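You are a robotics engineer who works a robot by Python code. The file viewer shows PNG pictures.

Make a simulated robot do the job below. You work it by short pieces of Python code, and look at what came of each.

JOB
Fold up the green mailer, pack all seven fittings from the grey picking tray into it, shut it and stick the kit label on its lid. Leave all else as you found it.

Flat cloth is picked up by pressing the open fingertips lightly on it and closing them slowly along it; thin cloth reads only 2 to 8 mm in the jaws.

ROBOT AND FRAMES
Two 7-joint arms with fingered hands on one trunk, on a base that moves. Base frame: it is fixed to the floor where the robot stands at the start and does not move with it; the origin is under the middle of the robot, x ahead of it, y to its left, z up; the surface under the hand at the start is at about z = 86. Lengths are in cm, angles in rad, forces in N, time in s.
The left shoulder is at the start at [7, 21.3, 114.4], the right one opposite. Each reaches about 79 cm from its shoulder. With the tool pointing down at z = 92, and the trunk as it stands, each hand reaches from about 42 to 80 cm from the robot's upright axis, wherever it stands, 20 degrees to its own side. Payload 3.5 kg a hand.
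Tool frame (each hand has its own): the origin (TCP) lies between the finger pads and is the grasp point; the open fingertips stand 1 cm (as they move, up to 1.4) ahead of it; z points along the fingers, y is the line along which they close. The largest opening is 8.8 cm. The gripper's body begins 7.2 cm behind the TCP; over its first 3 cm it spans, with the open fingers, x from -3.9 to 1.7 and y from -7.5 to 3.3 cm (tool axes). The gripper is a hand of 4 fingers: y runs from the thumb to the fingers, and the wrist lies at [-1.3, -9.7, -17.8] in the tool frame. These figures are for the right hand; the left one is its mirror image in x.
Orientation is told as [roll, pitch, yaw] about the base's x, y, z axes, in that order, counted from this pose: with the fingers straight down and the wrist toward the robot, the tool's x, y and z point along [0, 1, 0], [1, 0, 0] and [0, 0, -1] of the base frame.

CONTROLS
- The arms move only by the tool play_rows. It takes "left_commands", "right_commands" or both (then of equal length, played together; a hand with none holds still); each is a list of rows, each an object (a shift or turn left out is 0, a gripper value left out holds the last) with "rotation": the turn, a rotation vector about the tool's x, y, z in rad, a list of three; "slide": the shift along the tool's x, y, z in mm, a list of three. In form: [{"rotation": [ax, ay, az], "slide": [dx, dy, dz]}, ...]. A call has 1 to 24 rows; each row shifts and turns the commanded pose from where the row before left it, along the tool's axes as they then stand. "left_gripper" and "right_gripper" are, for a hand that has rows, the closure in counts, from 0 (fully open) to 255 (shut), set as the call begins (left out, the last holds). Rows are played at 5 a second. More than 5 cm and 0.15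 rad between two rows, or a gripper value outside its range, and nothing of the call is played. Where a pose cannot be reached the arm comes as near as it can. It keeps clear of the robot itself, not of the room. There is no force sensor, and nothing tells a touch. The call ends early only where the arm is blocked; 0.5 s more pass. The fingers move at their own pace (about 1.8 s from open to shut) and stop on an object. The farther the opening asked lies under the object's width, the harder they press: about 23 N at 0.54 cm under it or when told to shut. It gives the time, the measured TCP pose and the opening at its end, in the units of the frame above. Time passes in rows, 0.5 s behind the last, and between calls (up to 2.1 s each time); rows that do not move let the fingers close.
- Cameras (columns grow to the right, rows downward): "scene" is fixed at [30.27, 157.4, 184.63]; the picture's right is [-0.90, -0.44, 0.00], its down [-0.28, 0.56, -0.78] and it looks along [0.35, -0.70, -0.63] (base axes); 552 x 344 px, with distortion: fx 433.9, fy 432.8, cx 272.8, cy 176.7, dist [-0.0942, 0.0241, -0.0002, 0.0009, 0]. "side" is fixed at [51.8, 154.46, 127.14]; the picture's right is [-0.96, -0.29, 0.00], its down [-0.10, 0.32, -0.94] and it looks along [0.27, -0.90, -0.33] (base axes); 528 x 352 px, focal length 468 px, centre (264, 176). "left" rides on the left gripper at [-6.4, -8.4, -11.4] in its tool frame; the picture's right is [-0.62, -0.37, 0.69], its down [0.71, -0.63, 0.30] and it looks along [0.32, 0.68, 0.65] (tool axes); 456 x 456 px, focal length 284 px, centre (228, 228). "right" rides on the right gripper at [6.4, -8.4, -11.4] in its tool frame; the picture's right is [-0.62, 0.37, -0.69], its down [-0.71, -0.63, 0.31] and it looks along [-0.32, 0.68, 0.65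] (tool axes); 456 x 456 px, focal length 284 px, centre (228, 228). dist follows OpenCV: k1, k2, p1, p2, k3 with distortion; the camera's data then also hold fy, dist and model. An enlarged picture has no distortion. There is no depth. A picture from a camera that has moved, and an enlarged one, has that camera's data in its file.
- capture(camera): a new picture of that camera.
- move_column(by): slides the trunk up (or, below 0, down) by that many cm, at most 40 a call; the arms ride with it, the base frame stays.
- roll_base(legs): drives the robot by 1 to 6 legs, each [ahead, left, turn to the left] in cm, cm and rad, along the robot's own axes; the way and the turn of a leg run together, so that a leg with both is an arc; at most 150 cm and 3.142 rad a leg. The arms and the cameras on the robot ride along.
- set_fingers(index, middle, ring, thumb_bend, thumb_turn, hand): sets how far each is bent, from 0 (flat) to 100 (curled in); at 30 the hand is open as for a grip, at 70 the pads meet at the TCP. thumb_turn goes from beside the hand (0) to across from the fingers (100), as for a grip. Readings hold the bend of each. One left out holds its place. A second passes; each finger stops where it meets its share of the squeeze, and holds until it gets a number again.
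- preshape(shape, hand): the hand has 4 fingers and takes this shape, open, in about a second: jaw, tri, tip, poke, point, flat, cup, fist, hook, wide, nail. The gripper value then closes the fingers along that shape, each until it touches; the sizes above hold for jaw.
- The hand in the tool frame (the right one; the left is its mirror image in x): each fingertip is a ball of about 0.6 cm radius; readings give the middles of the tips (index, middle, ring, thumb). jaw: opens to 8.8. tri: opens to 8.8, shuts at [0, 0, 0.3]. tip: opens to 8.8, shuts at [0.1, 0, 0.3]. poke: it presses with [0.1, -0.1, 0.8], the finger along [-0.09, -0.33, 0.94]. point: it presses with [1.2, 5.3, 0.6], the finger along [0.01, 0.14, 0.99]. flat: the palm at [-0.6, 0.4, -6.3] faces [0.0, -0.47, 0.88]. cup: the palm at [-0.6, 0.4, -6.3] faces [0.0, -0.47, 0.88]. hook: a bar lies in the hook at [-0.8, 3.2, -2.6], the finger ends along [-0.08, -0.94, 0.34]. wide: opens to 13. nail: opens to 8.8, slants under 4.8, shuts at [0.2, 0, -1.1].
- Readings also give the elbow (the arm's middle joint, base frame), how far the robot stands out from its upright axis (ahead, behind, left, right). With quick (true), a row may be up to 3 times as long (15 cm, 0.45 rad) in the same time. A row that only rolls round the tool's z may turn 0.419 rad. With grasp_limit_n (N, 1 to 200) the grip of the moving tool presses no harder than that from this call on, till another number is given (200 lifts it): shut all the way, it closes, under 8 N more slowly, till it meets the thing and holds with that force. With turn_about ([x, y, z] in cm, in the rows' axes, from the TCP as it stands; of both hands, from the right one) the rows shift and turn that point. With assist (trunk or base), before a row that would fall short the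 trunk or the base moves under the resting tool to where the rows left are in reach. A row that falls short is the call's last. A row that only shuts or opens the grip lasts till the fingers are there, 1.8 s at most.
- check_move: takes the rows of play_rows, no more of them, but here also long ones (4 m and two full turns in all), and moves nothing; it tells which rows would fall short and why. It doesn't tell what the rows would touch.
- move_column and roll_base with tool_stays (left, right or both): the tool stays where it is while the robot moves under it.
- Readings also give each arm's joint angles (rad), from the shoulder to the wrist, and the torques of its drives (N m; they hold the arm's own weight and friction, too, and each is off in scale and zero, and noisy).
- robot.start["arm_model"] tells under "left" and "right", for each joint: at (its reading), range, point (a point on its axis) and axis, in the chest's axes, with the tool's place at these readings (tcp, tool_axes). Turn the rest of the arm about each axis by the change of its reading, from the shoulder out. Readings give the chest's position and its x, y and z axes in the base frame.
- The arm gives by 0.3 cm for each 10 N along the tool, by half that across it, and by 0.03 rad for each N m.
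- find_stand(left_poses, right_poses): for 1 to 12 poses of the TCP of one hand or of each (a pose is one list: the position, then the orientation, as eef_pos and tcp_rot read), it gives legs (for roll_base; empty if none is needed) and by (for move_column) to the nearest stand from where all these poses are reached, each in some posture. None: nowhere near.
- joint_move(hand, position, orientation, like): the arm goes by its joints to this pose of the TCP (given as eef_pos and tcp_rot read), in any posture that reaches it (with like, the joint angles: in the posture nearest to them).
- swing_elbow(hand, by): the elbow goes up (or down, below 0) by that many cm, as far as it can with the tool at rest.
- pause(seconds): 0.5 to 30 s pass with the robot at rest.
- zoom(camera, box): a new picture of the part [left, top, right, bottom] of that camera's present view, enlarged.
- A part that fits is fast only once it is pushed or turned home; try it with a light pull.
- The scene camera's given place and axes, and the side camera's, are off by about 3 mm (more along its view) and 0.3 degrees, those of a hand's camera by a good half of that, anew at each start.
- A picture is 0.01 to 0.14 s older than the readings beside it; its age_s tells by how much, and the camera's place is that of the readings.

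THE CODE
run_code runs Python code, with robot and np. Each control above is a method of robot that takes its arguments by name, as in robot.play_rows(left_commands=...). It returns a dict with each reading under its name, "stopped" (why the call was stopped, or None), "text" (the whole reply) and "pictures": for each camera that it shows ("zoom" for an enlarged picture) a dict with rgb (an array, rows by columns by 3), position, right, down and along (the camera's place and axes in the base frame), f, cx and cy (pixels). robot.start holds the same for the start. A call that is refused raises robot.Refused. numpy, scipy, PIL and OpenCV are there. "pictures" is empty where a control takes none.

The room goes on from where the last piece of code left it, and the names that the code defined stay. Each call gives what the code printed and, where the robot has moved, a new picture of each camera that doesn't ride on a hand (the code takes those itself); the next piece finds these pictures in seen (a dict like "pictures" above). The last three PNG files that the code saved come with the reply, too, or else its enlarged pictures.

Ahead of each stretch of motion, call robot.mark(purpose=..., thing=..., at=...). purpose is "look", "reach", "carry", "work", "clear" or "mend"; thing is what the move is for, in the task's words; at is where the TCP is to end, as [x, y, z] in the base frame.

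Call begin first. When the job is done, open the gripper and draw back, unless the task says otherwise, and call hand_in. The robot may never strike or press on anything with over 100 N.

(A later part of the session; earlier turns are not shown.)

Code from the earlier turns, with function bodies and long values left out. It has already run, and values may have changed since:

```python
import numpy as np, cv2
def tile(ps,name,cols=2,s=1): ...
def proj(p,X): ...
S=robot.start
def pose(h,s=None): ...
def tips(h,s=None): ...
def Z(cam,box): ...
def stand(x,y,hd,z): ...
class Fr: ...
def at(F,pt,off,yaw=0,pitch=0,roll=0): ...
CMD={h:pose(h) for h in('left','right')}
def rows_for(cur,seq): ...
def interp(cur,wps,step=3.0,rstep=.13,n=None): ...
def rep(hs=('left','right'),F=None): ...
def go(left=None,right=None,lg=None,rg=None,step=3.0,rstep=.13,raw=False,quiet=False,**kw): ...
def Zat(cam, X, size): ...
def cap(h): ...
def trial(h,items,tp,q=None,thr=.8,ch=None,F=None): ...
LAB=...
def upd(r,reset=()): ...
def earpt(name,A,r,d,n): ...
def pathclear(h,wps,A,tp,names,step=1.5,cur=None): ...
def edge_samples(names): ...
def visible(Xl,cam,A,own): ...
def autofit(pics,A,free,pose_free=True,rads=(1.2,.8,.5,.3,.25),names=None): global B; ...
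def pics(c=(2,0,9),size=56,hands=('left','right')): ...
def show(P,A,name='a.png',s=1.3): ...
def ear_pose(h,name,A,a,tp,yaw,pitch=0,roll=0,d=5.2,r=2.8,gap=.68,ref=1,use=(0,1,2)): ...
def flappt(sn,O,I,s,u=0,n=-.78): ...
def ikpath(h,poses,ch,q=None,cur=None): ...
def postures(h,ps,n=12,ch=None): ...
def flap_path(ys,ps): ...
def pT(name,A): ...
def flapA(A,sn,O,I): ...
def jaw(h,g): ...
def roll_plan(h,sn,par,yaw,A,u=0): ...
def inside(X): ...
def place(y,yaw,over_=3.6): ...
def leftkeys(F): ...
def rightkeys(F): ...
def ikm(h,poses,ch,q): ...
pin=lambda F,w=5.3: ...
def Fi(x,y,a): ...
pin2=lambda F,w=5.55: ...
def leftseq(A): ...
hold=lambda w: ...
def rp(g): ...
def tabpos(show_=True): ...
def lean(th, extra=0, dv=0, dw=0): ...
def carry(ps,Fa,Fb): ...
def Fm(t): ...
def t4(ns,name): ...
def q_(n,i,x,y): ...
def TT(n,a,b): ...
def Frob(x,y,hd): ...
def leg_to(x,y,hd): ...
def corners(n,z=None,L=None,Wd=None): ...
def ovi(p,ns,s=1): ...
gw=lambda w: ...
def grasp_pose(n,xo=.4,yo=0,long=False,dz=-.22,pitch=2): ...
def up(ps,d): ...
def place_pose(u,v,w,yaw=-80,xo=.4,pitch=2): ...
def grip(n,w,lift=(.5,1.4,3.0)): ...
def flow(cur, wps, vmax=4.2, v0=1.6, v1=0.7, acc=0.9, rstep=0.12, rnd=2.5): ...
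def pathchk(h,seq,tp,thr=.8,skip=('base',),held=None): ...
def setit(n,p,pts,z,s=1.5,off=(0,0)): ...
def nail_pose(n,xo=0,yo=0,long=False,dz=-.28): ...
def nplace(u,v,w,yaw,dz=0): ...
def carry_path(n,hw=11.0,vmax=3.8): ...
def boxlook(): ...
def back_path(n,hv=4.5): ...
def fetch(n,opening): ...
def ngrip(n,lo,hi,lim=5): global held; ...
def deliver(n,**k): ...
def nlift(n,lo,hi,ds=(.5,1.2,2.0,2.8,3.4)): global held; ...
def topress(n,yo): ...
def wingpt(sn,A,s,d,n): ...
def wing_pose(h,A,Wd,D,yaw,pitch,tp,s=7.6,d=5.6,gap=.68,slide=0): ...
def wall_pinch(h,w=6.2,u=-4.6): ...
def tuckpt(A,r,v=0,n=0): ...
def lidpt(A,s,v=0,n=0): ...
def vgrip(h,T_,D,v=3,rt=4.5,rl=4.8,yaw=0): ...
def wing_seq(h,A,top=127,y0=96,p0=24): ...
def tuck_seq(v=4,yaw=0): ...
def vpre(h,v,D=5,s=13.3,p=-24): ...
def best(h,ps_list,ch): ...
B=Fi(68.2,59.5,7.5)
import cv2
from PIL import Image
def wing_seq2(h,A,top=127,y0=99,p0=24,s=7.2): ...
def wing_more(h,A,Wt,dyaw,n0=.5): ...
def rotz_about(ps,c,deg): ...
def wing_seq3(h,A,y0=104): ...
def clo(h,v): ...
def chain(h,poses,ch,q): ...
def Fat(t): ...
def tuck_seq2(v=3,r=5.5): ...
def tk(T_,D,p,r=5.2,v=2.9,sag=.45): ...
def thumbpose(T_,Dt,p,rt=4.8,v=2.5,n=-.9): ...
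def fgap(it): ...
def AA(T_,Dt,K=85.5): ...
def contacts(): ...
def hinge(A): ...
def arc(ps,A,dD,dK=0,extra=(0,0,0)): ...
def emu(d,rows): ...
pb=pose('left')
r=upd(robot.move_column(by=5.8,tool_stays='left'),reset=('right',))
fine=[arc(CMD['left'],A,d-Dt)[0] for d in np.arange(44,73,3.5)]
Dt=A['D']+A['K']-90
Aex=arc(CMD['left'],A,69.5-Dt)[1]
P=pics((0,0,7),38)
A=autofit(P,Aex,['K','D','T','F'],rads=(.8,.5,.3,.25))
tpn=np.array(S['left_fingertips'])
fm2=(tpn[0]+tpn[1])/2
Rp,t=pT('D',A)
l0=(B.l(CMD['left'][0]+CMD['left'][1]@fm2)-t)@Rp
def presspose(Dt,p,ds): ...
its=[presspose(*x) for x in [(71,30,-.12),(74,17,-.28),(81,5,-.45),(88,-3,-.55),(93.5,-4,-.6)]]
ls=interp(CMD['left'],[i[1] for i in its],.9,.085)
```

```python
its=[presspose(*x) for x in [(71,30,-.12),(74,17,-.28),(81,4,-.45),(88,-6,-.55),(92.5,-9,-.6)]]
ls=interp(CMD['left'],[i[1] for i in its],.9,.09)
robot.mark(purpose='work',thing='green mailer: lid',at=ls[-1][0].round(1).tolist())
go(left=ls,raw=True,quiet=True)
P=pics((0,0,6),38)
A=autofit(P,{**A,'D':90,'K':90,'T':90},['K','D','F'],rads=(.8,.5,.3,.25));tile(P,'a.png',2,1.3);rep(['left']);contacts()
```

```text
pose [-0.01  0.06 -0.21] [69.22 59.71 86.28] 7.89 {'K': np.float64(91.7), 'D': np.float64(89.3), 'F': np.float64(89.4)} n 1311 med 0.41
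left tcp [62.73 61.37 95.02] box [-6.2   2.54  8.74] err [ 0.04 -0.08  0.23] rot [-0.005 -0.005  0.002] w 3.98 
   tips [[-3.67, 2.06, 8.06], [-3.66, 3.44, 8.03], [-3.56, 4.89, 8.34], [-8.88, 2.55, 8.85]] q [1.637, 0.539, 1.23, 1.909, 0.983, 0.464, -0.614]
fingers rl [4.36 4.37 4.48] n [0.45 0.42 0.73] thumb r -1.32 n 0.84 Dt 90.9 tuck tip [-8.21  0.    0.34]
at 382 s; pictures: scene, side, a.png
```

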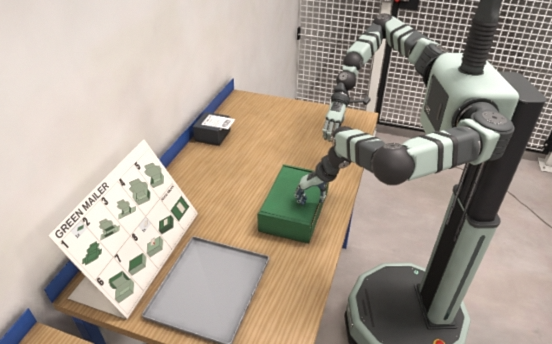

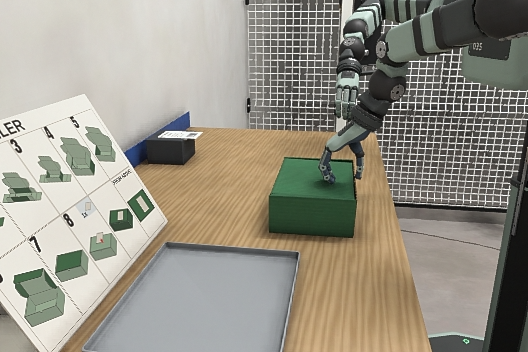

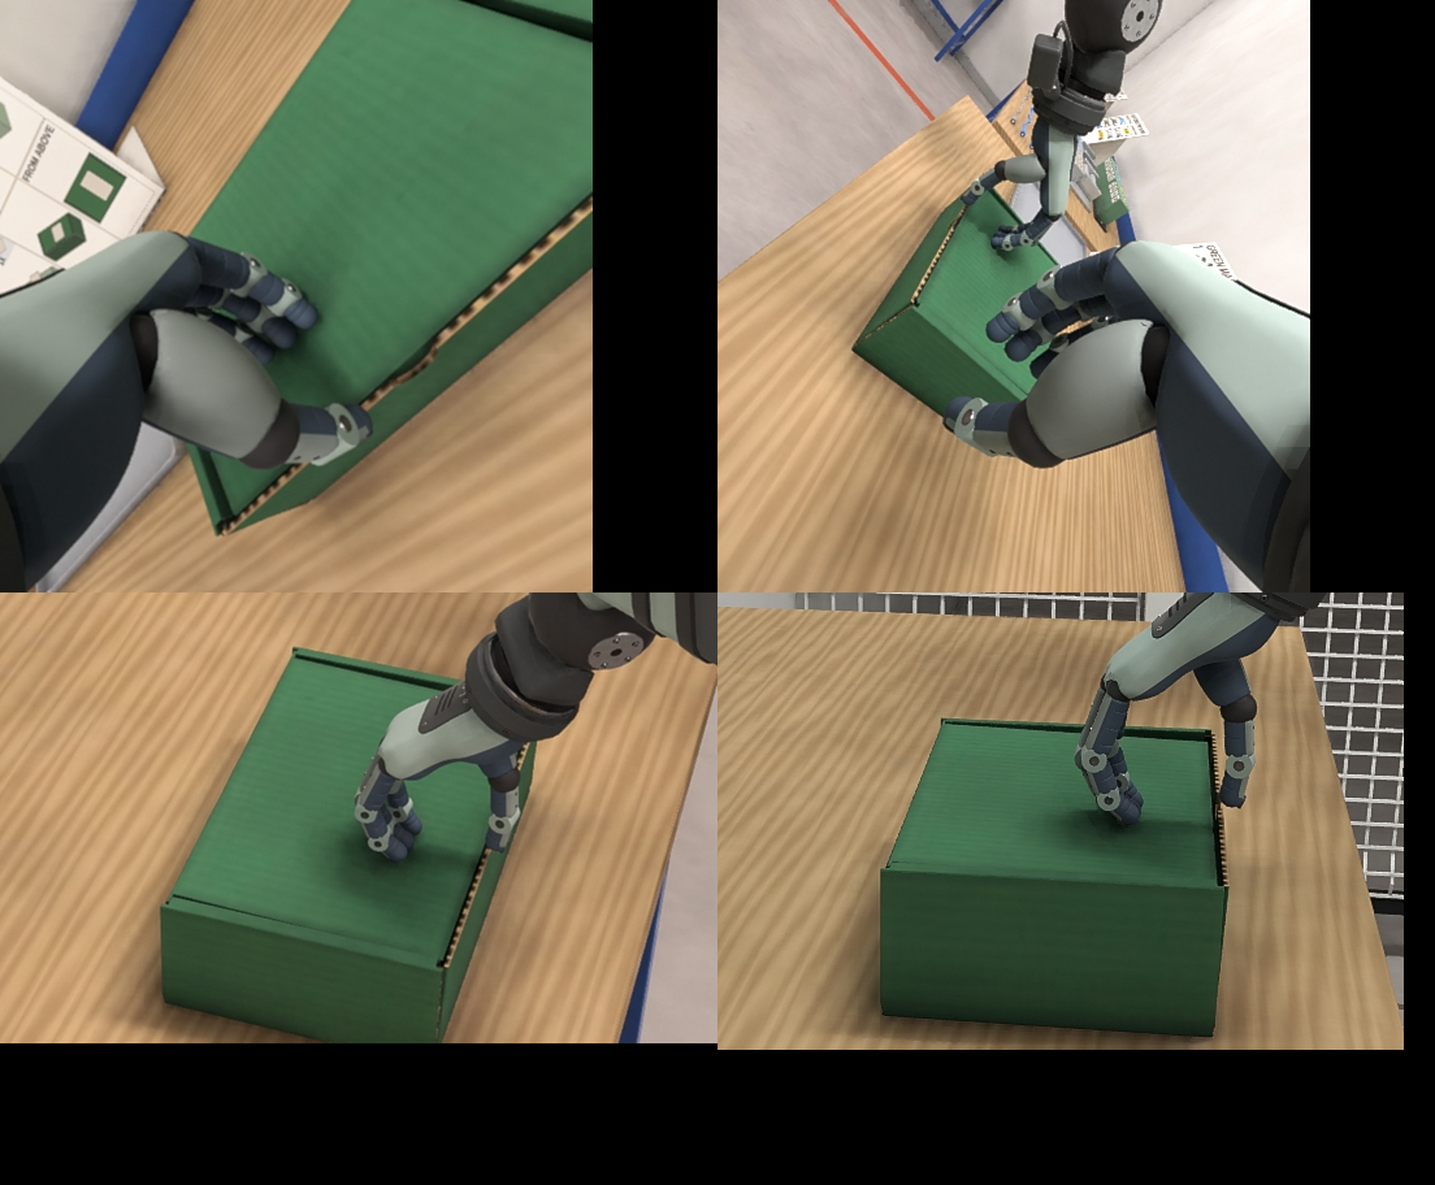

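```python
LAB=np.array(LAB);print(LAB)
Lc=np.r_[LAB[:,:2].mean(0),93.6];ax=(LAB[0]+LAB[1]-LAB[2]-LAB[3])[:2];LF=Fr(Lc,np.arctan2(ax[1],ax[0]));print(Lc,np.degrees(LF.th))
tile([Zat('scene',Lc,24),Zat('side',Lc-[0,0,2],24)],'a.png',2,1.4)
x0,y0,h0=S['robot x, y, heading'];print(robot.start['chest position'],S['chest position'])
qR=np.array(S['right_joint angles'])
for (x,y,hd) in [(x0,y0,h0),(30,38,.3),(22,48,.2),(16,52,.3),(15,45,.5)]:
  for z in (127,118,110):
    ch=stand(x,y,hd,z);o=[]
    for yo in (0,20,40):
        pk=at(LF,(-4.7,0,0),(0,0,.3),yo,55);pl=at(B,(-4.8,0,9.4),(0,0,.3),yo,45)
        o.append((yo,best('right',[pk],ch)[0],best('right',[pl],ch)[0]))
    print((x,y,hd,z),o)
```

```text
[[119.44142515  37.75859849  93.59315291]
 [120.52874085  30.19667514  93.63397202]
 [109.2552069   28.53901595  93.58312275]
 [108.02535266  36.11085218  93.59134023]]
[114.31268139  33.15128544  93.6       ] 8.288501895541161
[0.37, 0.18, 114.42] [24.5, 32.68, 127.19]
(24.1, 32.56, 0.464, 127) [(0, -0.9, -1.6), (20, -2.4, 0.19), (40, -6.9, 0.19)]
(24.1, 32.56, 0.464, 118) [(0, 0.77, -6.1), (20, 0.51, 0.15), (40, -2.5, 0.44)]
(24.1, 32.56, 0.464, 110) [(0, 1.04, -9.2), (20, 0.86, 0.12), (40, 0.26, 0.29)]
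(30, 38, 0.3, 127) [(0, 0.58, -7.3), (20, 0.36, -9.0), (40, -3.9, 0.18)]
(30, 38, 0.3, 118) [(0, 0.85, -12.7), (20, 0.74, -0.4), (40, 0.32, 0.29)]
(30, 38, 0.3, 110) [(0, 1.01, -16.6), (20, 0.86, -1.7), (40, 0.63, 0.14)]
(22, 48, 0.2, 127) [(0, -5.9, -1.0), (20, -9.2, 0.19), (40, -13.8, 0.38)]
(22, 48, 0.2, 118) [(0, -2.1, -3.7), (20, -5.1, 0.22), (40, -10.4, 0.25)]
(22, 48, 0.2, 110) [(0, 0.4, -5.3), (20, -2.6, 0.11), (40, -8.0, 0.1)]
(16, 52, 0.3, 127) [(0, -10.1, 0.07), (20, -14.2, 0.26), (40, -18.8, 0.43)]
(16, 52, 0.3, 118) [(0, -6.5, 0.05), (20, -10.3, 0.23), (40, -15.5, 0.29)]
(16, 52, 0.3, 110) [(0, -4.2, 0.05), (20, -7.7, 0.08), (40, -13.2, 0.13)]
(15, 45, 0.5, 127) [(0, -7.9, 0.02), (20, -11.7, 0.23), (40, -16.5, 0.35)]
(15, 45, 0.5, 118) [(0, -3.8, -2.0), (20, -7.7, -8.1), (40, -13.1, 0.28)]
(15, 45, 0.5, 110) [(0, -1.3, -2.8), (20, -4.6, 0.12), (40, -10.5, 0.13)]
at 382 s; pictures: a.png
```

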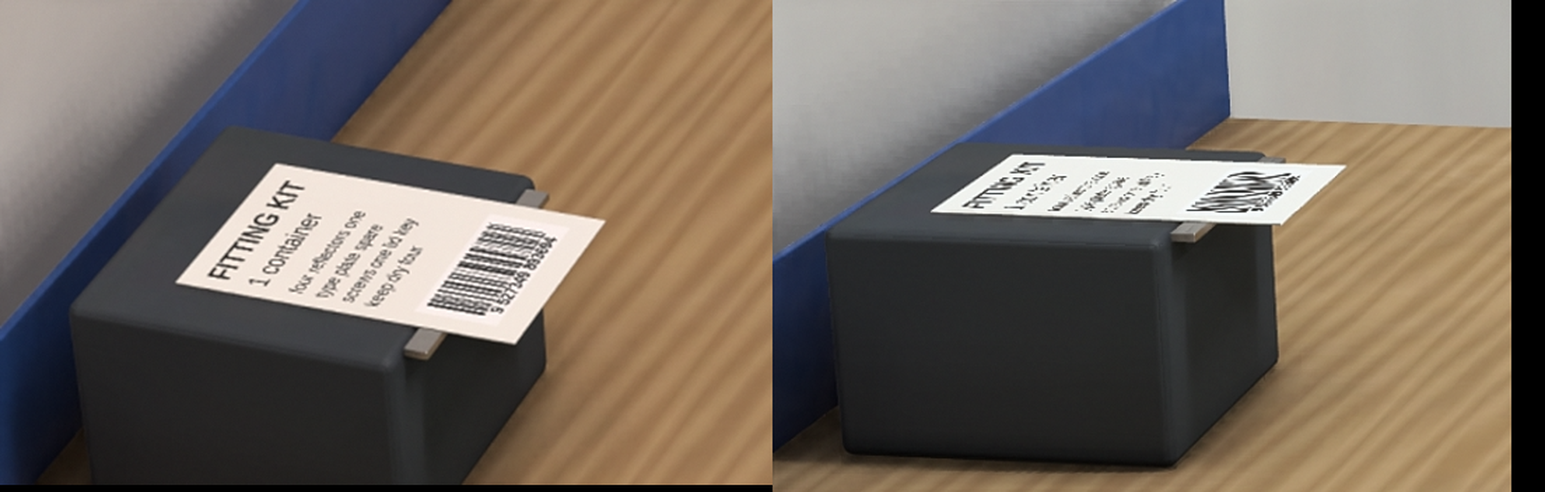

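```python
tile([Z('side',[70,170,170,270]),Z('left',[20,100,140,220]),Z('scene',[130,175,200,260])],'a.png',3,1.1)
```

```text
at 382 s; pictures: a.png
```

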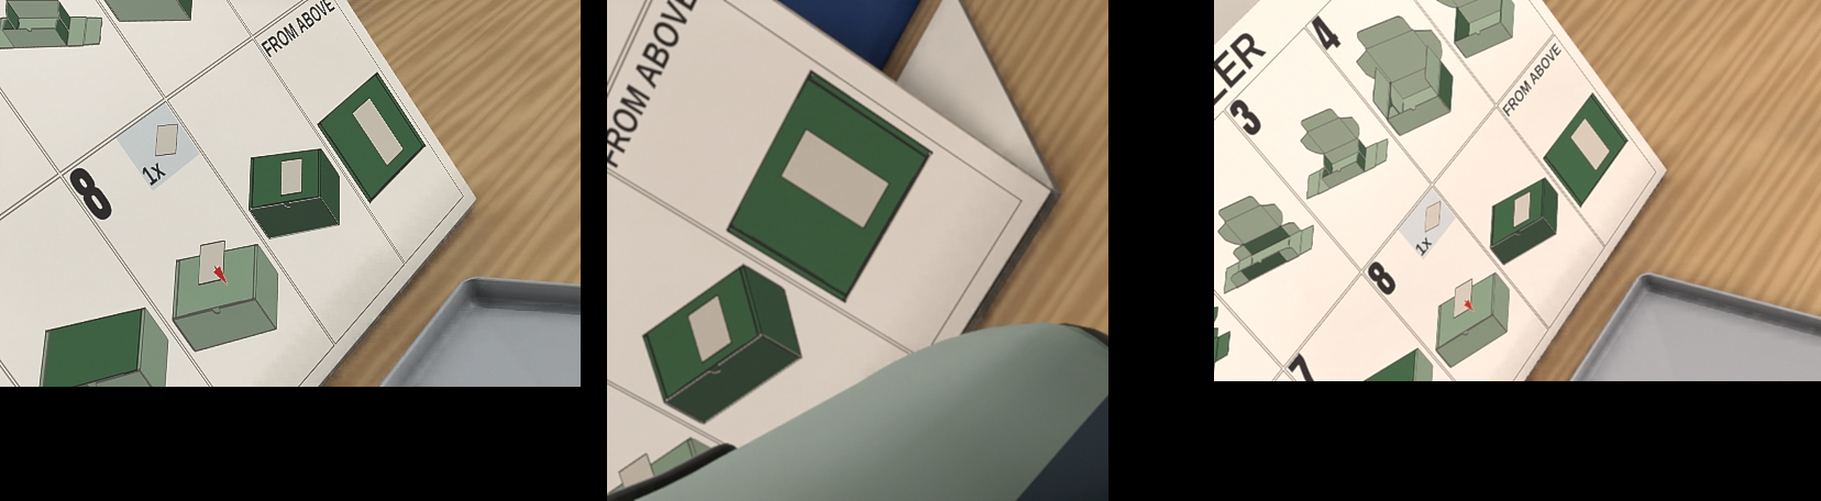

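```python
def best2(h,L,ch):
    o=None
    for q0 in ([1.8,.6,.6,1.6,-.2,-.3,-1.5],[2.2,0,.7,1.6,.6,.3,0],[1.0,.6,1.2,1.9,-1.2,.4,-2.5],[1.2,.3,.6,1.3,-.6,.6,-1.5]):
        r,qs=ikm(h,L,ch,np.array(q0))
        if o is None or min(r)>min(o[0]):o=(r,qs)
    return o
for z in (120,116,112,108):
    ch=stand(x0,y0,h0,z);print(z,[(yo,best2('right',[at(LF,(-12,0,0),(0,0,.3),yo,63),at(LF,(-4.7,0,0),(0,0,.3),yo,63)],ch)[0]) for yo in (0,10,20)])
for yo in (0,10,20):
  for (x,y,hd) in [(x0,y0,h0),(14,40,.46),(10,48,.4),(8,56,.2),(6,64,0),(12,60,.15),(14,68,-.1)]:
    ch=stand(x,y,hd,114)
    print(yo,(round(x),round(y),round(hd,2)),best2('right',[at(B,(-4.4,0,13),(0,0,.3),yo,63),at(B,(-4.7,0,10.2),(0,0,.3),yo,60),at(B,(-9,-1,11),(0,0,.3),yo,55)],ch)[0],best2('left',[at(B,(4,0,9),(0,0,0),-75,5)],ch)[0])
```

```text
120 [(0, [0.67, 0.58]), (10, [0.67, 0.5]), (20, [0.66, 0.16])]
116 [(0, [0.67, 0.67]), (10, [0.67, 0.74]), (20, [0.57, 0.5])]
112 [(0, [0.69, 0.68]), (10, [0.67, 0.77]), (20, [0.64, 0.63])]
108 [(0, [0.7, 0.69]), (10, [0.68, 0.79]), (20, [0.73, 0.81])]
0 (24, 33, 0.46) [-13.0, -11.9, -18.1] [0.7]
0 (14, 40, 0.46) [-5.0, -3.9, -8.8] [-1.2]
0 (10, 48, 0.4) [-0.7, 0.03, -3.0] [-3.5]
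0 (8, 56, 0.2) [0.17, 0.21, 0.16] [-1.1]
0 (6, 64, 0) [0.37, 0.4, 0.38] [0.26]
0 (12, 60, 0.15) [0.04, 0.08, 0.05] [0.38]
0 (14, 68, -0.1) [0.16, 0.19, 0.14] [0.69]
10 (24, 33, 0.46) [-7.7, -6.8, -12.0] [0.7]
10 (14, 40, 0.46) [0.03, 0.06, -2.2] [-1.2]
10 (10, 48, 0.4) [0.1, 0.14, 0.1] [-3.5]
10 (8, 56, 0.2) [0.27, 0.29, 0.25] [-1.1]
10 (6, 64, 0) [0.37, 0.37, 0.36] [0.26]
10 (12, 60, 0.15) [0.14, 0.16, 0.1] [0.38]
10 (14, 68, -0.1) [0.32, 0.36, 0.15] [0.69]
20 (24, 33, 0.46) [-2.2, -1.3, -5.5] [0.7]
20 (14, 40, 0.46) [0.13, 0.17, 0.12] [-1.2]
20 (10, 48, 0.4) [0.21, 0.23, 0.18] [-3.5]
20 (8, 56, 0.2) [0.3, 0.35, 0.27] [-1.1]
20 (6, 64, 0) [0.46, 0.49, 0.43] [0.26]
20 (12, 60, 0.15) [0.31, 0.34, 0.12] [0.38]
20 (14, 68, -0.1) [0.38, 0.41, 0.19] [0.69]
at 382 s; pictures: none, as the robot has not moved
```

```python
Lw=at(B,(0,8,22.5),(0,0,0),-40,8)
ls=flow(CMD['left'],[up(CMD['left'],5),Lw],vmax=3.5,v0=1.0,v1=1.2)
YO=5;Rp0=at(LF,(-12.5,-.3,9.0),(0,0,0),YO,63)
rs=flow(CMD['right'],[Rp0],vmax=4.4,v1=1.2,rstep=.13)
n=max(len(ls),len(rs));ls+=[ls[-1]]*(n-len(ls));rs+=[rs[-1]]*(n-len(rs));print(n)
print(robot.check_move(left_commands=rows_for(CMD['left'],ls),right_commands=rows_for(CMD['right'],rs))['text'][:500])
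pathchk('right',rs,jaw('right',150),thr=3)
```

```text
16
every row is in reach
left fingertips at the last pose, as now bent (base frame): [[70.0, 65.9, 108.9], [70.8, 67.1, 108.9], [71.6, 68.3, 109.2], [65.9, 69.1, 108.2]]
right fingertips at the last pose, as now bent (base frame): [[103.1, 31.7, 104.5], [103.3, 30.3, 104.5], [103.4, 28.9, 104.7], [101.3, 30.7, 100.8]]
16 rows, ik 0.24 {}
at 382 s; pictures: scene, side
```

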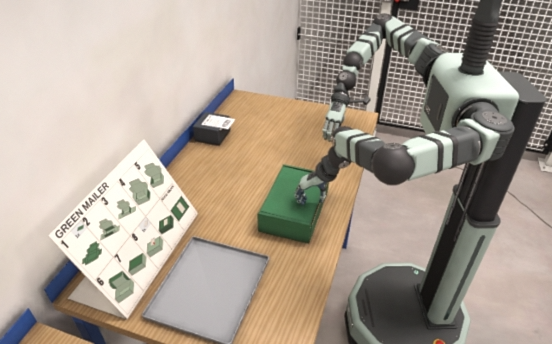

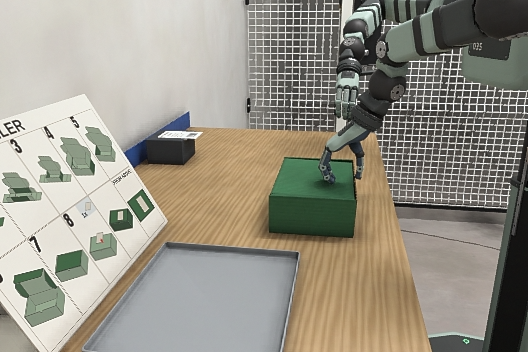

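```python
robot.mark(purpose='reach',thing='kit label',at=LF.w((-4.7,0,0)).round(1).tolist())
go(left=ls,right=rs,lg=150,raw=True,quiet=True)
P=pics((0,0,6),38)
A=autofit([P[0],P[2],P[3]],A,['K','D','F'],rads=(.8,.5,.3,.25));tile(P,'a.png',2,1.3);rep(['right'],LF);print(S['right_elbow'],S['chest position'])
```

```text
pose [-0.06  0.08 -0.17] [69.14 59.78 86.28] 7.72 {'K': np.float64(91.5), 'D': np.float64(88.4), 'F': np.float64(89.5)} n 957 med 0.47
right tcp [102.25  31.05 102.86] box [-12.24  -0.34   9.26] err [ 0.26 -0.04  0.26] rot [ 0.001 -0.002 -0.005] w 2.83 
   tips [[-11.01, 0.2, 10.97], [-10.95, -1.18, 11.03], [-11.07, -2.59, 11.13], [-12.97, -0.41, 7.22]] q [1.162, 0.777, 1.087, 1.161, -1.045, 0.689, -1.709]
[66.73, 8.87, 116.98] [24.58, 32.9, 127.31]
at 386 s; pictures: scene, side, a.png
```

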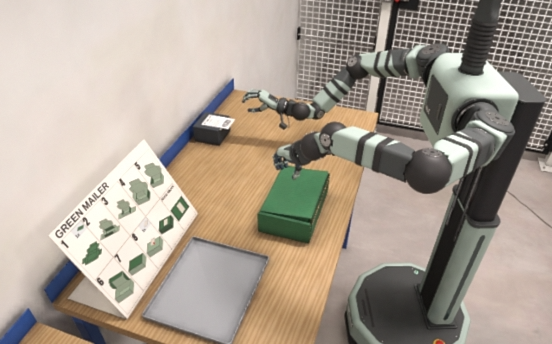

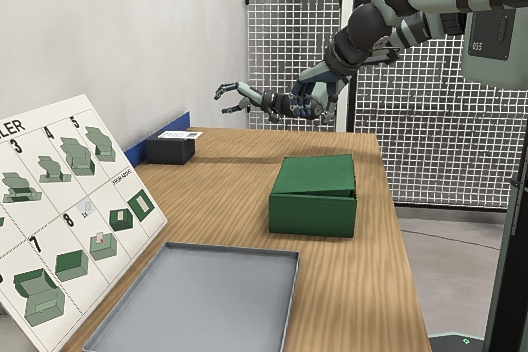

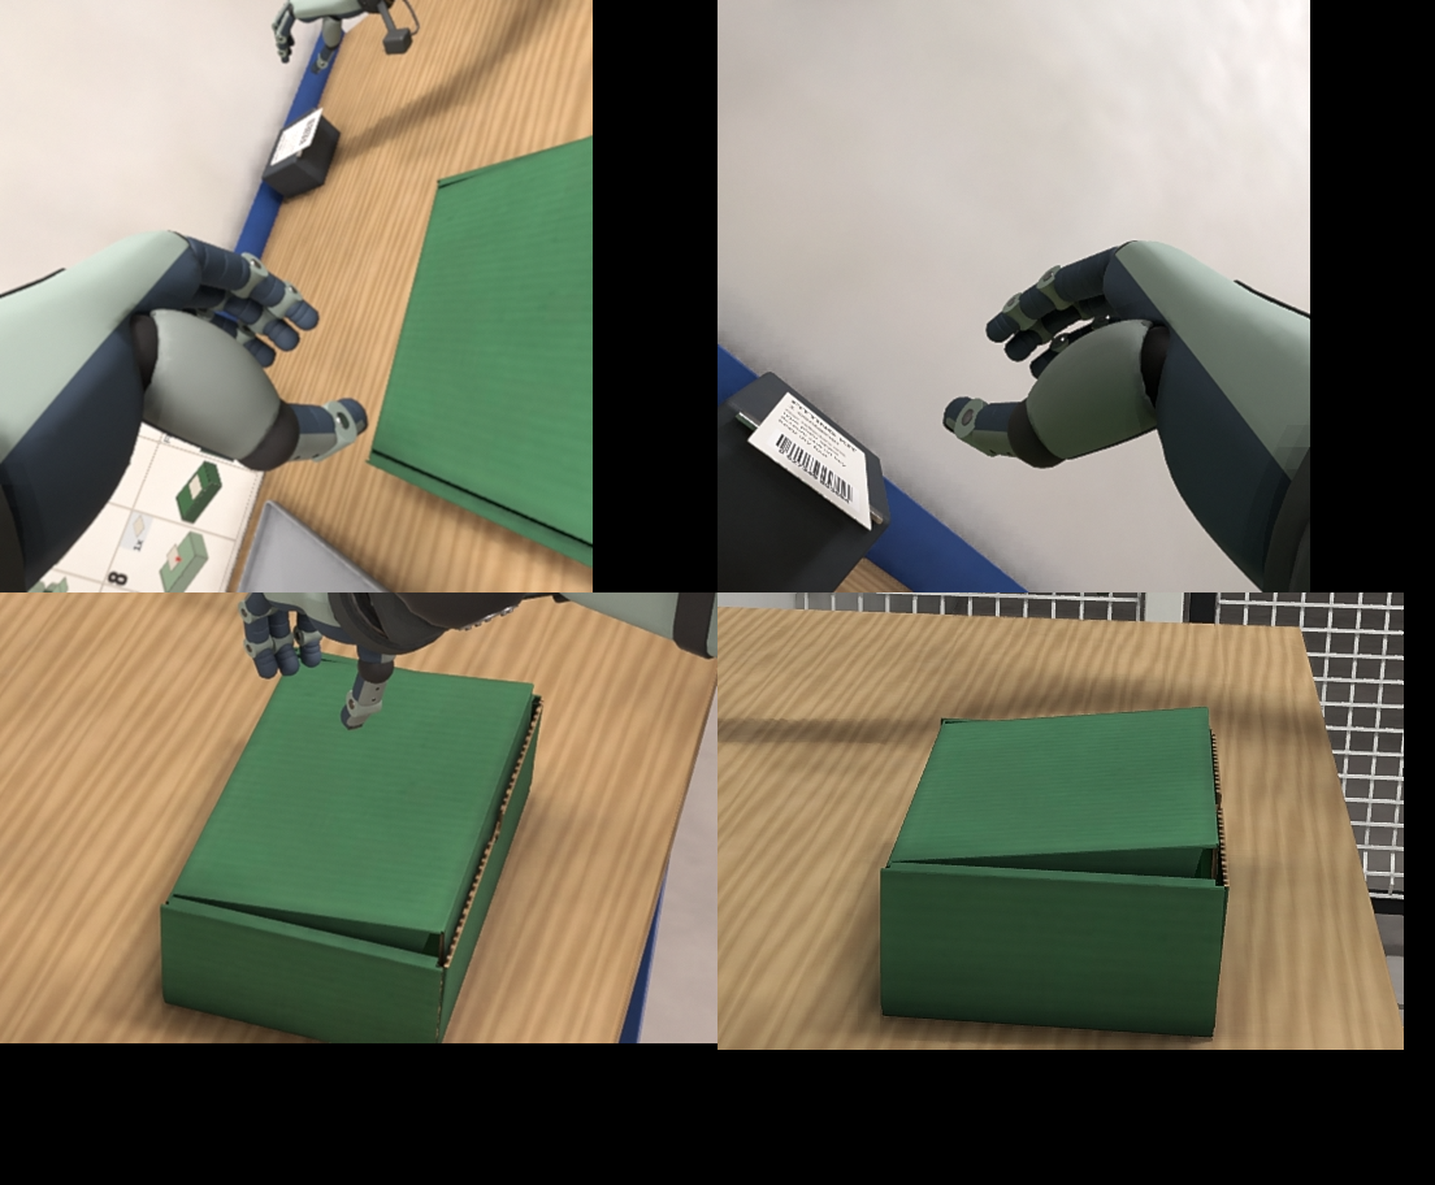

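```python
A=autofit([P[0],P[2],P[3]],{**A,'D':82,'T':96},['K','D','F'],rads=(.8,.5,.3,.25))
tl=jaw('left',255);PH=at(B,(-5.2,.5,7.1),tl[1],-35,3,-6)
robot.mark(purpose='mend',thing='green mailer: lid',at=PH[0].round(1).tolist())
ls=flow(CMD['left'],[up(PH,5),PH],vmax=3.2,v0=1.4,v1=.35,acc=.6);print(len(ls))
go(left=ls,lg=255,raw=True)
P=pics((0,0,6),38);A=autofit([P[0],P[2],P[3]],{**A,'D':90,'T':89},['K','D','F'],rads=(.6,.5,.3,.25));tile(P,'a.png',2,1.3)
```

```text
pose [ 0.01 -0.05  0.15] [69.16 59.74 86.28] 7.87 {'K': np.float64(91.3), 'D': np.float64(82.4), 'F': np.float64(89.5)} n 1009 med 0.35
10
left tcp [63.33 59.05 94.69] box [-5.87  0.12  8.41] err [ 0.33 -0.02  0.95] rot [ 0.    -0.01  -0.002] w 0.0 
   tips [[-6.14, -0.46, 8.29], [-5.34, 0.93, 8.22], [-4.4, 1.87, 8.26], [-5.97, 0.43, 8.27]] q [1.522, 0.744, 1.243, 1.881, 0.515, 0.147, -1.464]
pose [-0.01  0.05 -0.13] [69.14 59.79 86.28] 7.74 {'K': np.float64(91.3), 'D': np.float64(89.9), 'F': np.float64(89.5)} n 1022 med 0.45
at 388 s; pictures: scene, side, a.png
```

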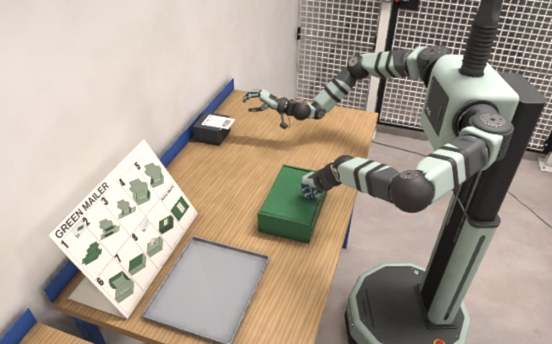

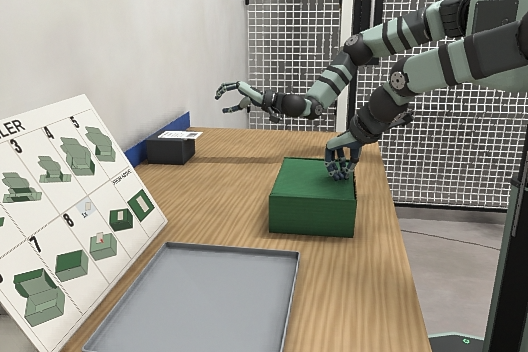

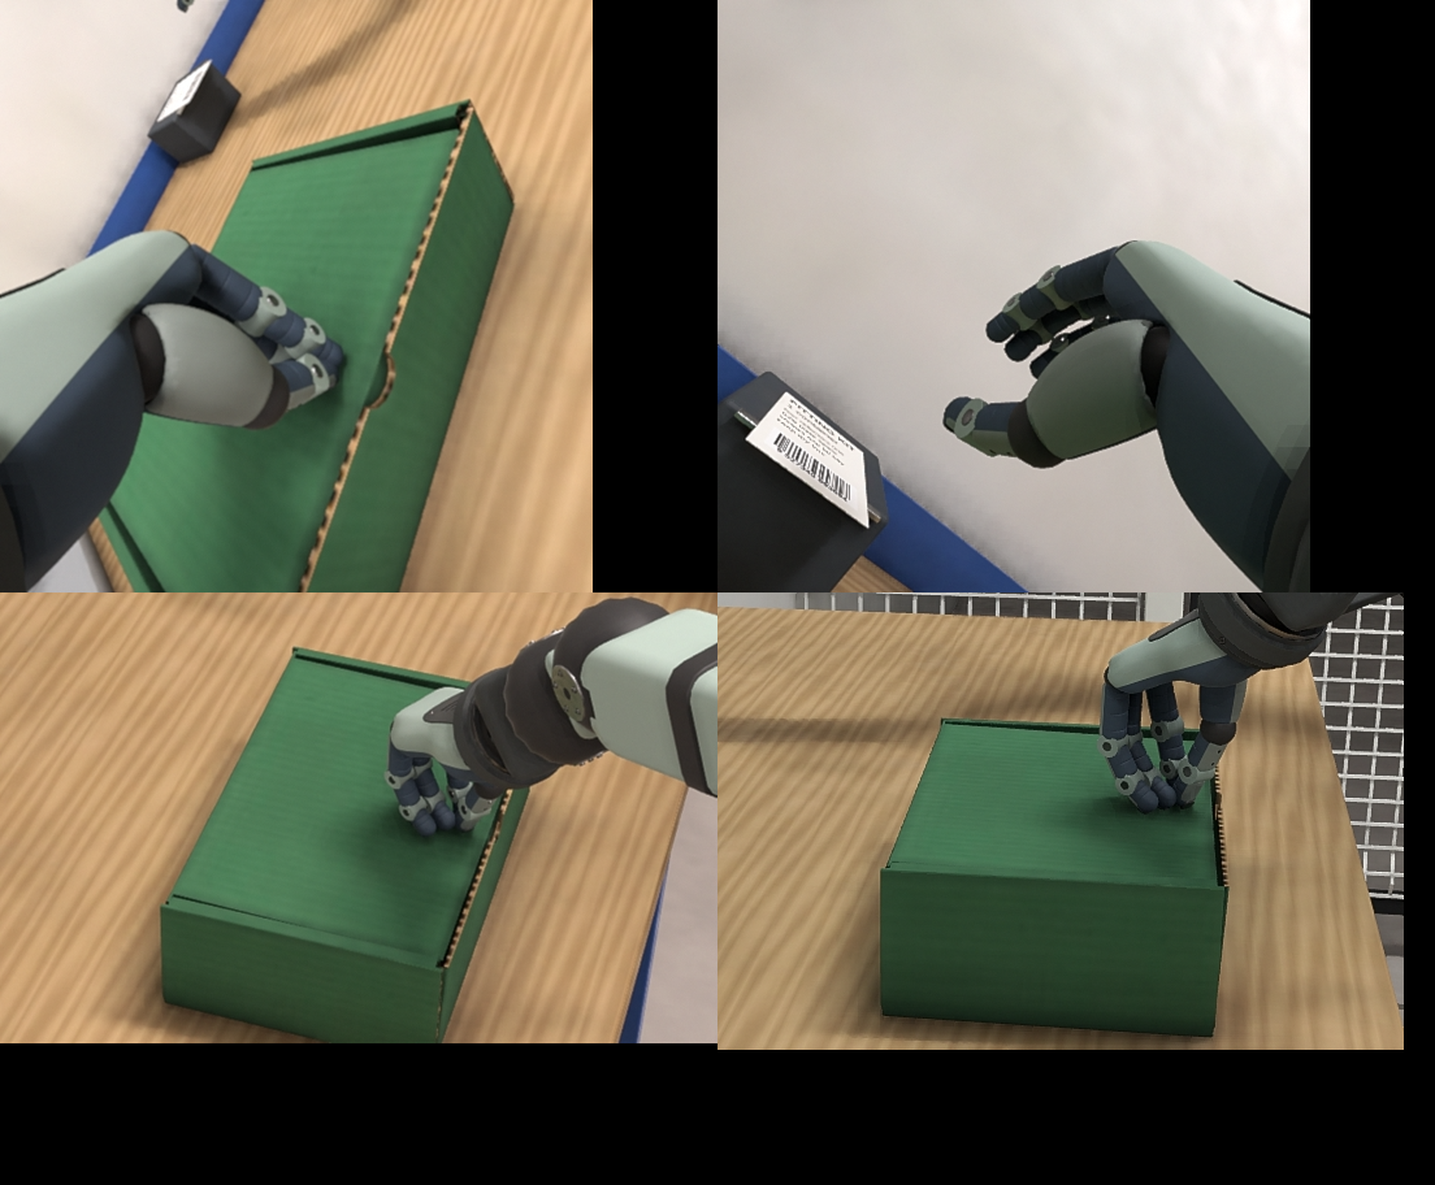

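```python
robot.mark(purpose='reach',thing='kit label',at=LF.w((-4.7,0,0)).round(1).tolist())
cr=CMD['right'];pr=pose('right')
r=upd(robot.move_column(by=-9,tool_stays='left'));print(r['stopped'],S['chest position'],S['clock'])
CMD['right']=(cr[0]+pose('right')[0]-pr[0],cr[1])
rep(['left']);rep(['right'],LF);print(S['right_elbow'])
p=cap('right');tile([p,Zat('side',LF.w((-14,0,-2)),50),Zat('scene',LF.w((-8,0,0)),34)],'a.png',3,1.2)
```

```text
None [24.48, 32.68, 117.71] 390.2
left tcp [63.21 59.12 94.51] box [-5.97  0.14  8.23] err [0.23 0.06 0.77] rot [ 0.002 -0.009 -0.004] w 0.0 
   tips [[-6.49, -0.15, 8.1], [-5.44, 0.95, 8.04], [-4.61, 1.95, 8.06], [-5.68, 0.22, 8.29]] q [1.723, 0.784, 1.337, 1.986, 0.705, 0.056, -1.286]
right tcp [102.14  30.83  93.91] box [-12.38  -0.54   0.31] err [-0.02 -0.19  0.23] rot [ 0.002 -0.003 -0.006] w 2.83 
   tips [[-11.15, -0.0, 2.02], [-11.1, -1.38, 2.08], [-11.22, -2.8, 2.18], [-13.11, -0.61, -1.73]] q [1.176, 0.787, 1.091, 1.182, -1.038, 0.691, -1.717]
[66.85, 8.82, 107.32]
at 390 s; pictures: scene, side, a.png
```

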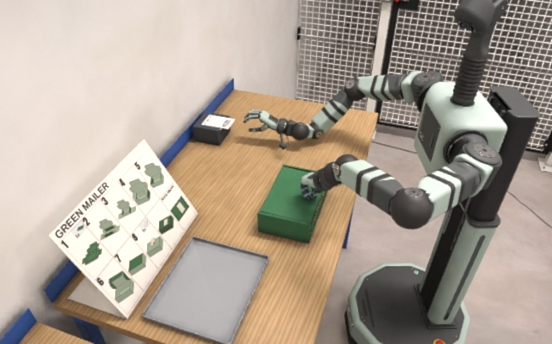

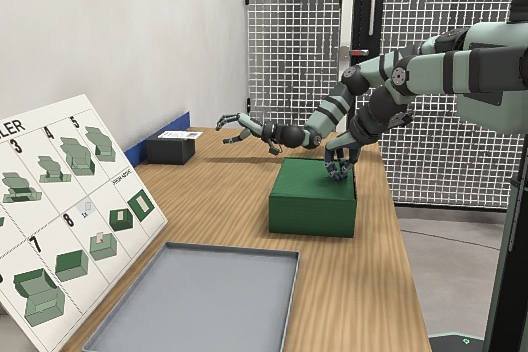

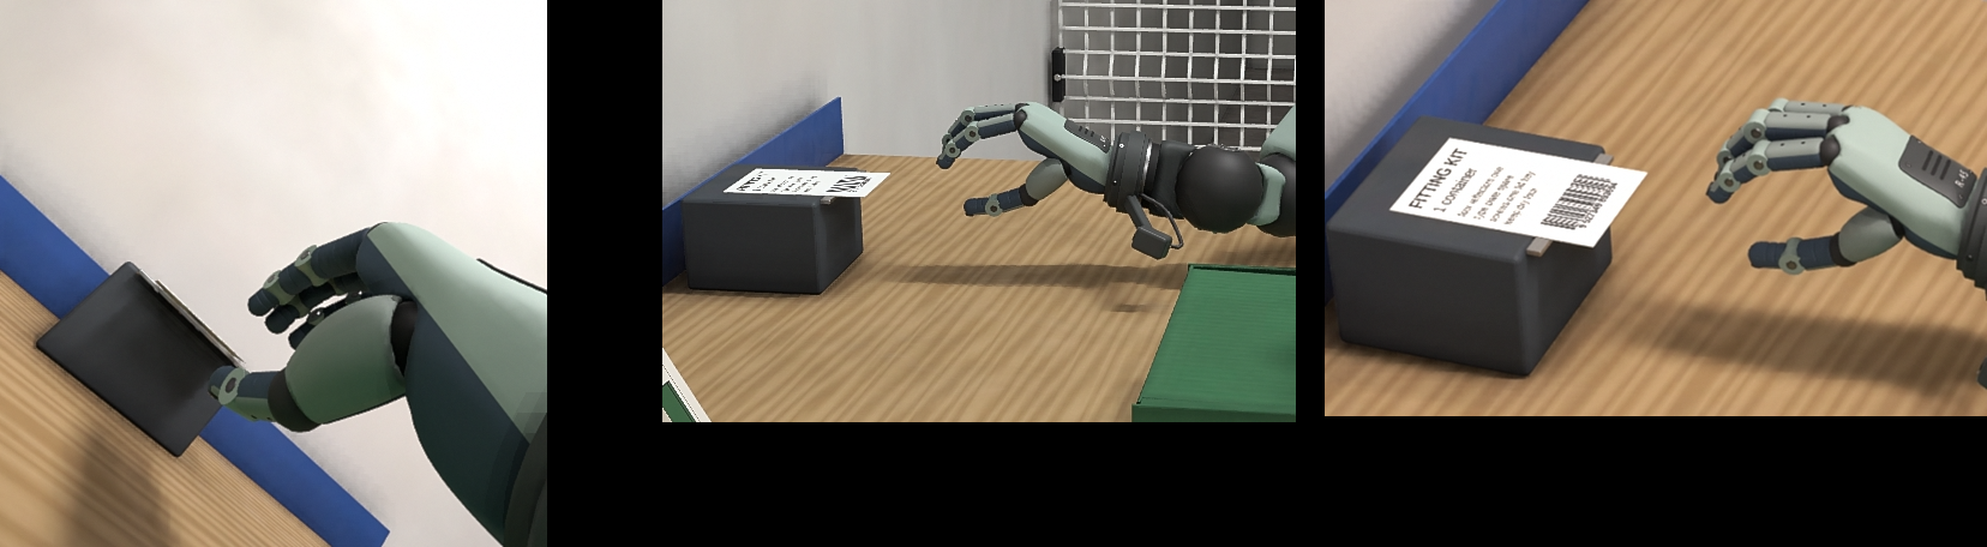

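```python
robot.mark(purpose='mend',thing='green mailer: lid',at=CMD['left'][0].round(1).tolist())
upd(robot.pause(seconds=6))
robot.mark(purpose='clear',thing='green mailer: lid',at=up(CMD['left'],4)[0].round(1).tolist())
go(left=[up(CMD['left'],d) for d in (.5,.9,1.2,1.5,1.9,2.4,3.1,4.0)],raw=True,quiet=True)
P=pics((0,0,6),38);A=autofit([P[0],P[2],P[3]],{**A,'D':86,'T':93},['K','D','F'],rads=(1.2,.8,.5,.3,.25));tile([P[2],P[3]],'a.png',2,1.3);rep(['left'])
```

```text
pose [0.02 0.12 0.05] [69.15 59.91 86.28] 7.79 {'K': np.float64(91.3), 'D': np.float64(89.8), 'F': np.float64(89.5)} n 1054 med 0.4
left tcp [63.06 58.96 98.05] box [-6.16 -0.12 11.77] err [ 0.05 -0.08  0.31] rot [0.001 0.002 0.001] w 0.0 
   tips [[-6.68, -0.41, 11.64], [-5.8, 0.43, 11.5], [-4.64, 1.59, 11.53], [-6.07, -0.2, 11.79]] q [1.812, 0.787, 1.361, 2.007, 0.77, -0.009, -1.21]
at 398 s; pictures: scene, side, a.png
```

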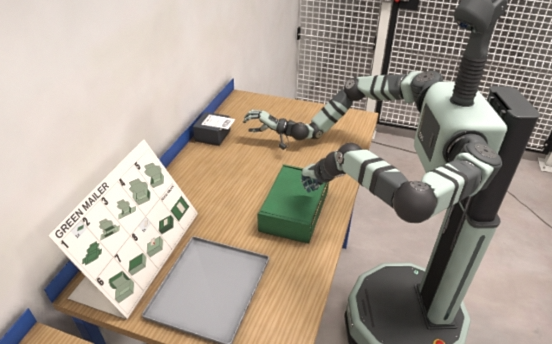

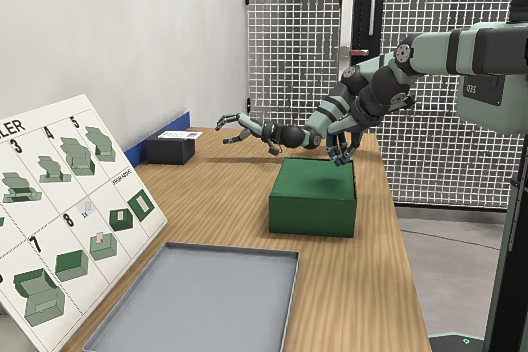

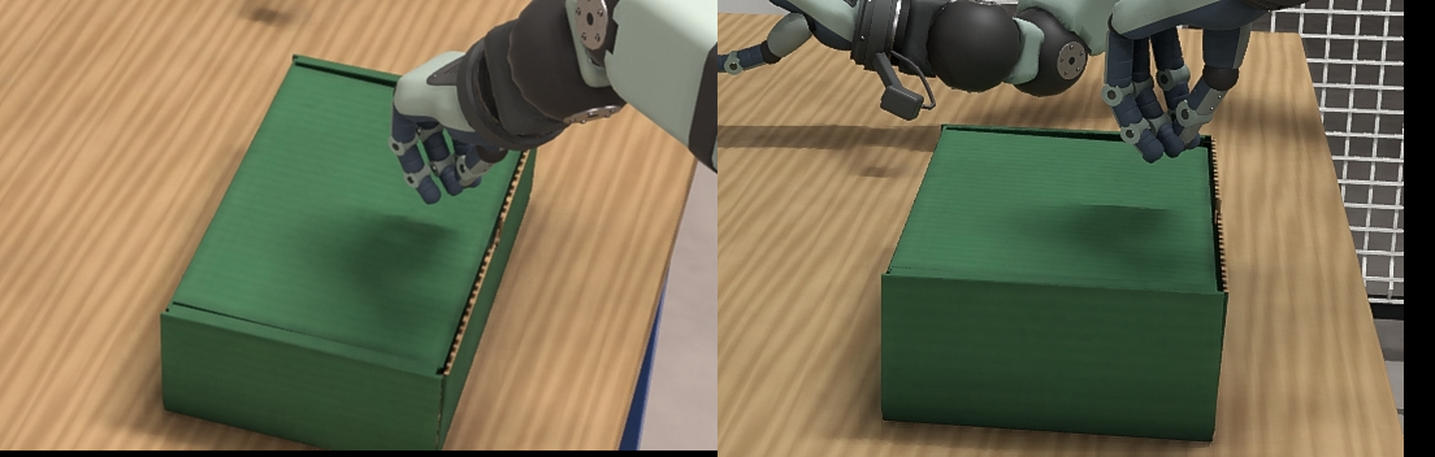

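```python
def drawL(p,F=None,col=(255,0,0),s=2,tipsh=None):
    F=F or LF;im=cv2.resize(p['rgb'],None,fx=s,fy=s,interpolation=cv2.INTER_CUBIC)
    C=F.w(np.array([[5.7,3.8,0],[5.7,-3.8,0],[-5.7,-3.8,0],[-5.7,3.8,0.]]));q=proj(p,C)*s
    for a in q: cv2.drawMarker(im,(int(a[0]),int(a[1])),col,cv2.MARKER_CROSS,14,1)
    if tipsh:
        for a in proj(p,tips(tipsh))*s: cv2.circle(im,(int(a[0]),int(a[1])),3,(0,255,0),-1)
    return im
ims=[drawL(Z('right',[90,200,230,340]),s=1.5),drawL(Zat('side',LF.w((-6,0,0)),24),s=1.5,tipsh='right'),drawL(Zat('scene',LF.w((-6,0,0)),26),s=1.5,tipsh='right')]
H=max(i.shape[0] for i in ims);Image.fromarray(np.hstack([np.pad(i,((0,H-i.shape[0]),(0,0),(0,0))) for i in ims])).save('a.png')
```

```text
at 398 s; pictures: none, as the robot has not moved
```

```python
Image.fromarray(np.hstack([np.pad(i,((0,H-i.shape[0]),(0,0),(0,0))) for i in ims])).save('b.png');print([i.shape for i in ims])
```

```text
[(684, 684, 3), (528, 792, 3), (520, 828, 3)]
at 398 s; pictures: none, as the robot has not moved
```

View /workdir/runs/start0/b.png

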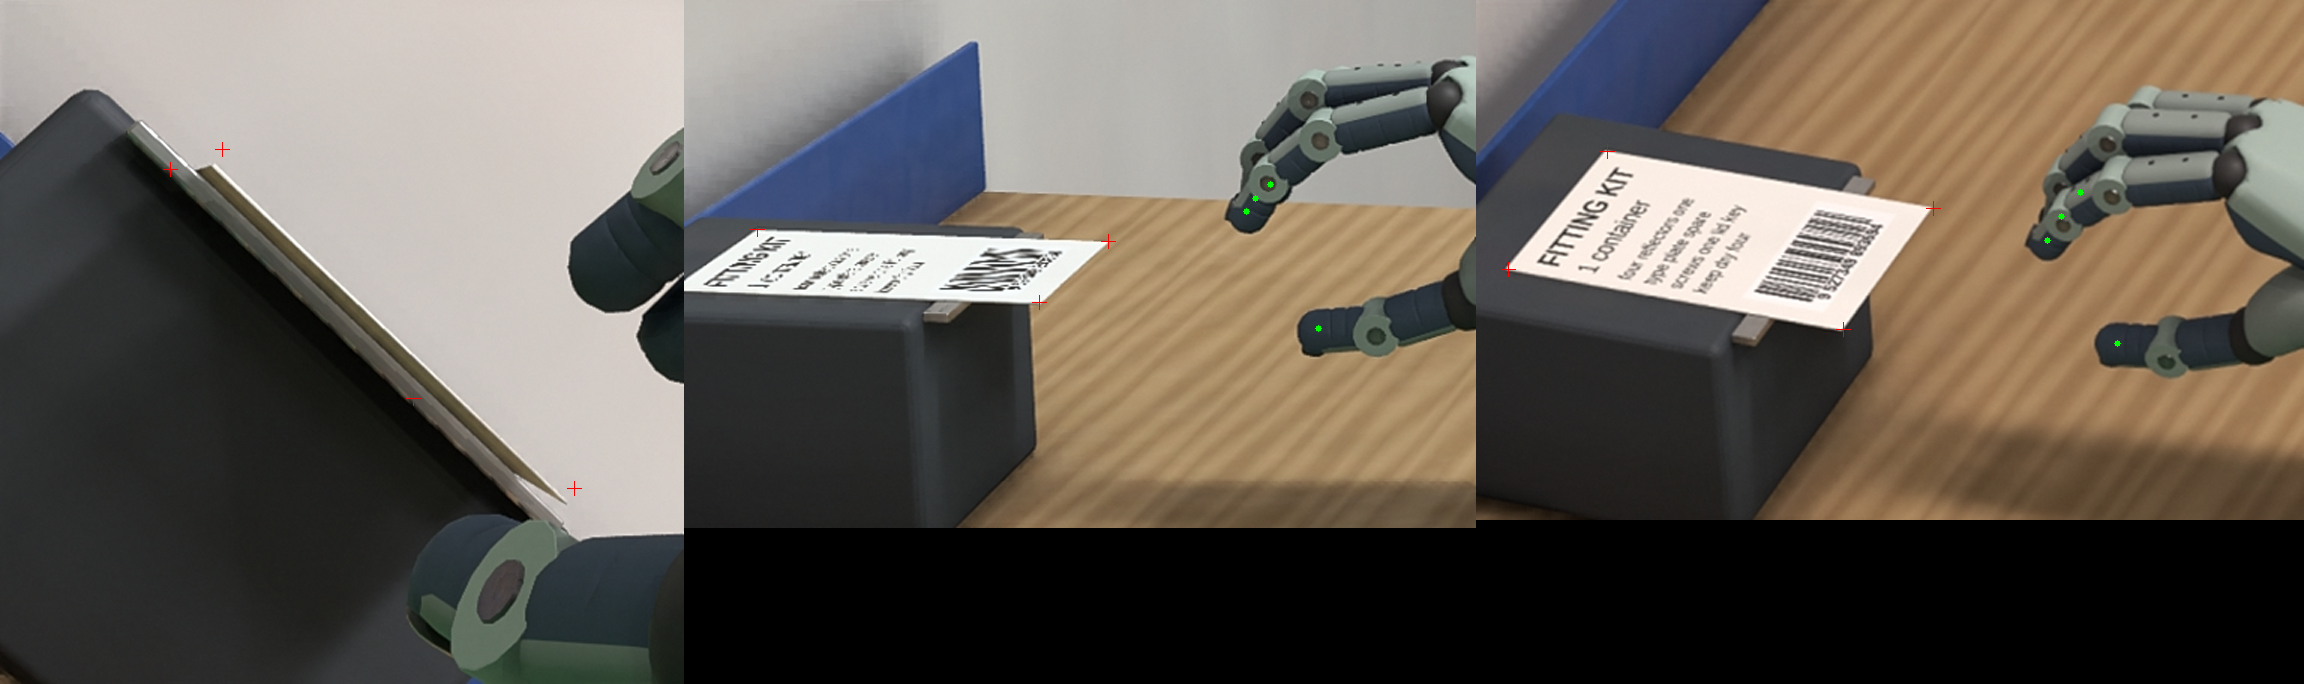

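```python
YO=4;PK=at(LF,(-4.5,.3,-.15),(0,0,.3),YO,64)
robot.mark(purpose='reach',thing='kit label',at=PK[0].round(1).tolist())
rs=flow(CMD['right'],[PK],vmax=2.5,v0=1.2,v1=.5)
Lw=at(B,(1,8.5,15),(0,0,0),-42,6)
go(left=interp(CMD['left'],[Lw],n=len(rs)),right=rs,raw=True,quiet=True);rep(['right'],LF)
tile([drawL(Zat('side',LF.w((-3,0,0)),20),s=1.4,tipsh='right'),drawL(Zat('scene',LF.w((-3,0,0)),24),s=1.4,tipsh='right'),drawL(cap('right'),s=1.1)],'a.png',2)
```

```text
right tcp [109.49  32.69  93.86] box [-4.84  0.24  0.26] err [-0.07 -0.04  0.28] rot [ 0.004 -0.002 -0.002] w 2.83 
   tips [[-3.63, 0.75, 1.99], [-3.6, -0.63, 2.05], [-3.73, -2.04, 2.13], [-5.53, 0.19, -1.79]] q [1.127, 0.51, 1.159, 0.548, -0.757, 0.508, -1.351]
at 400 s; pictures: scene, side, a.png
```

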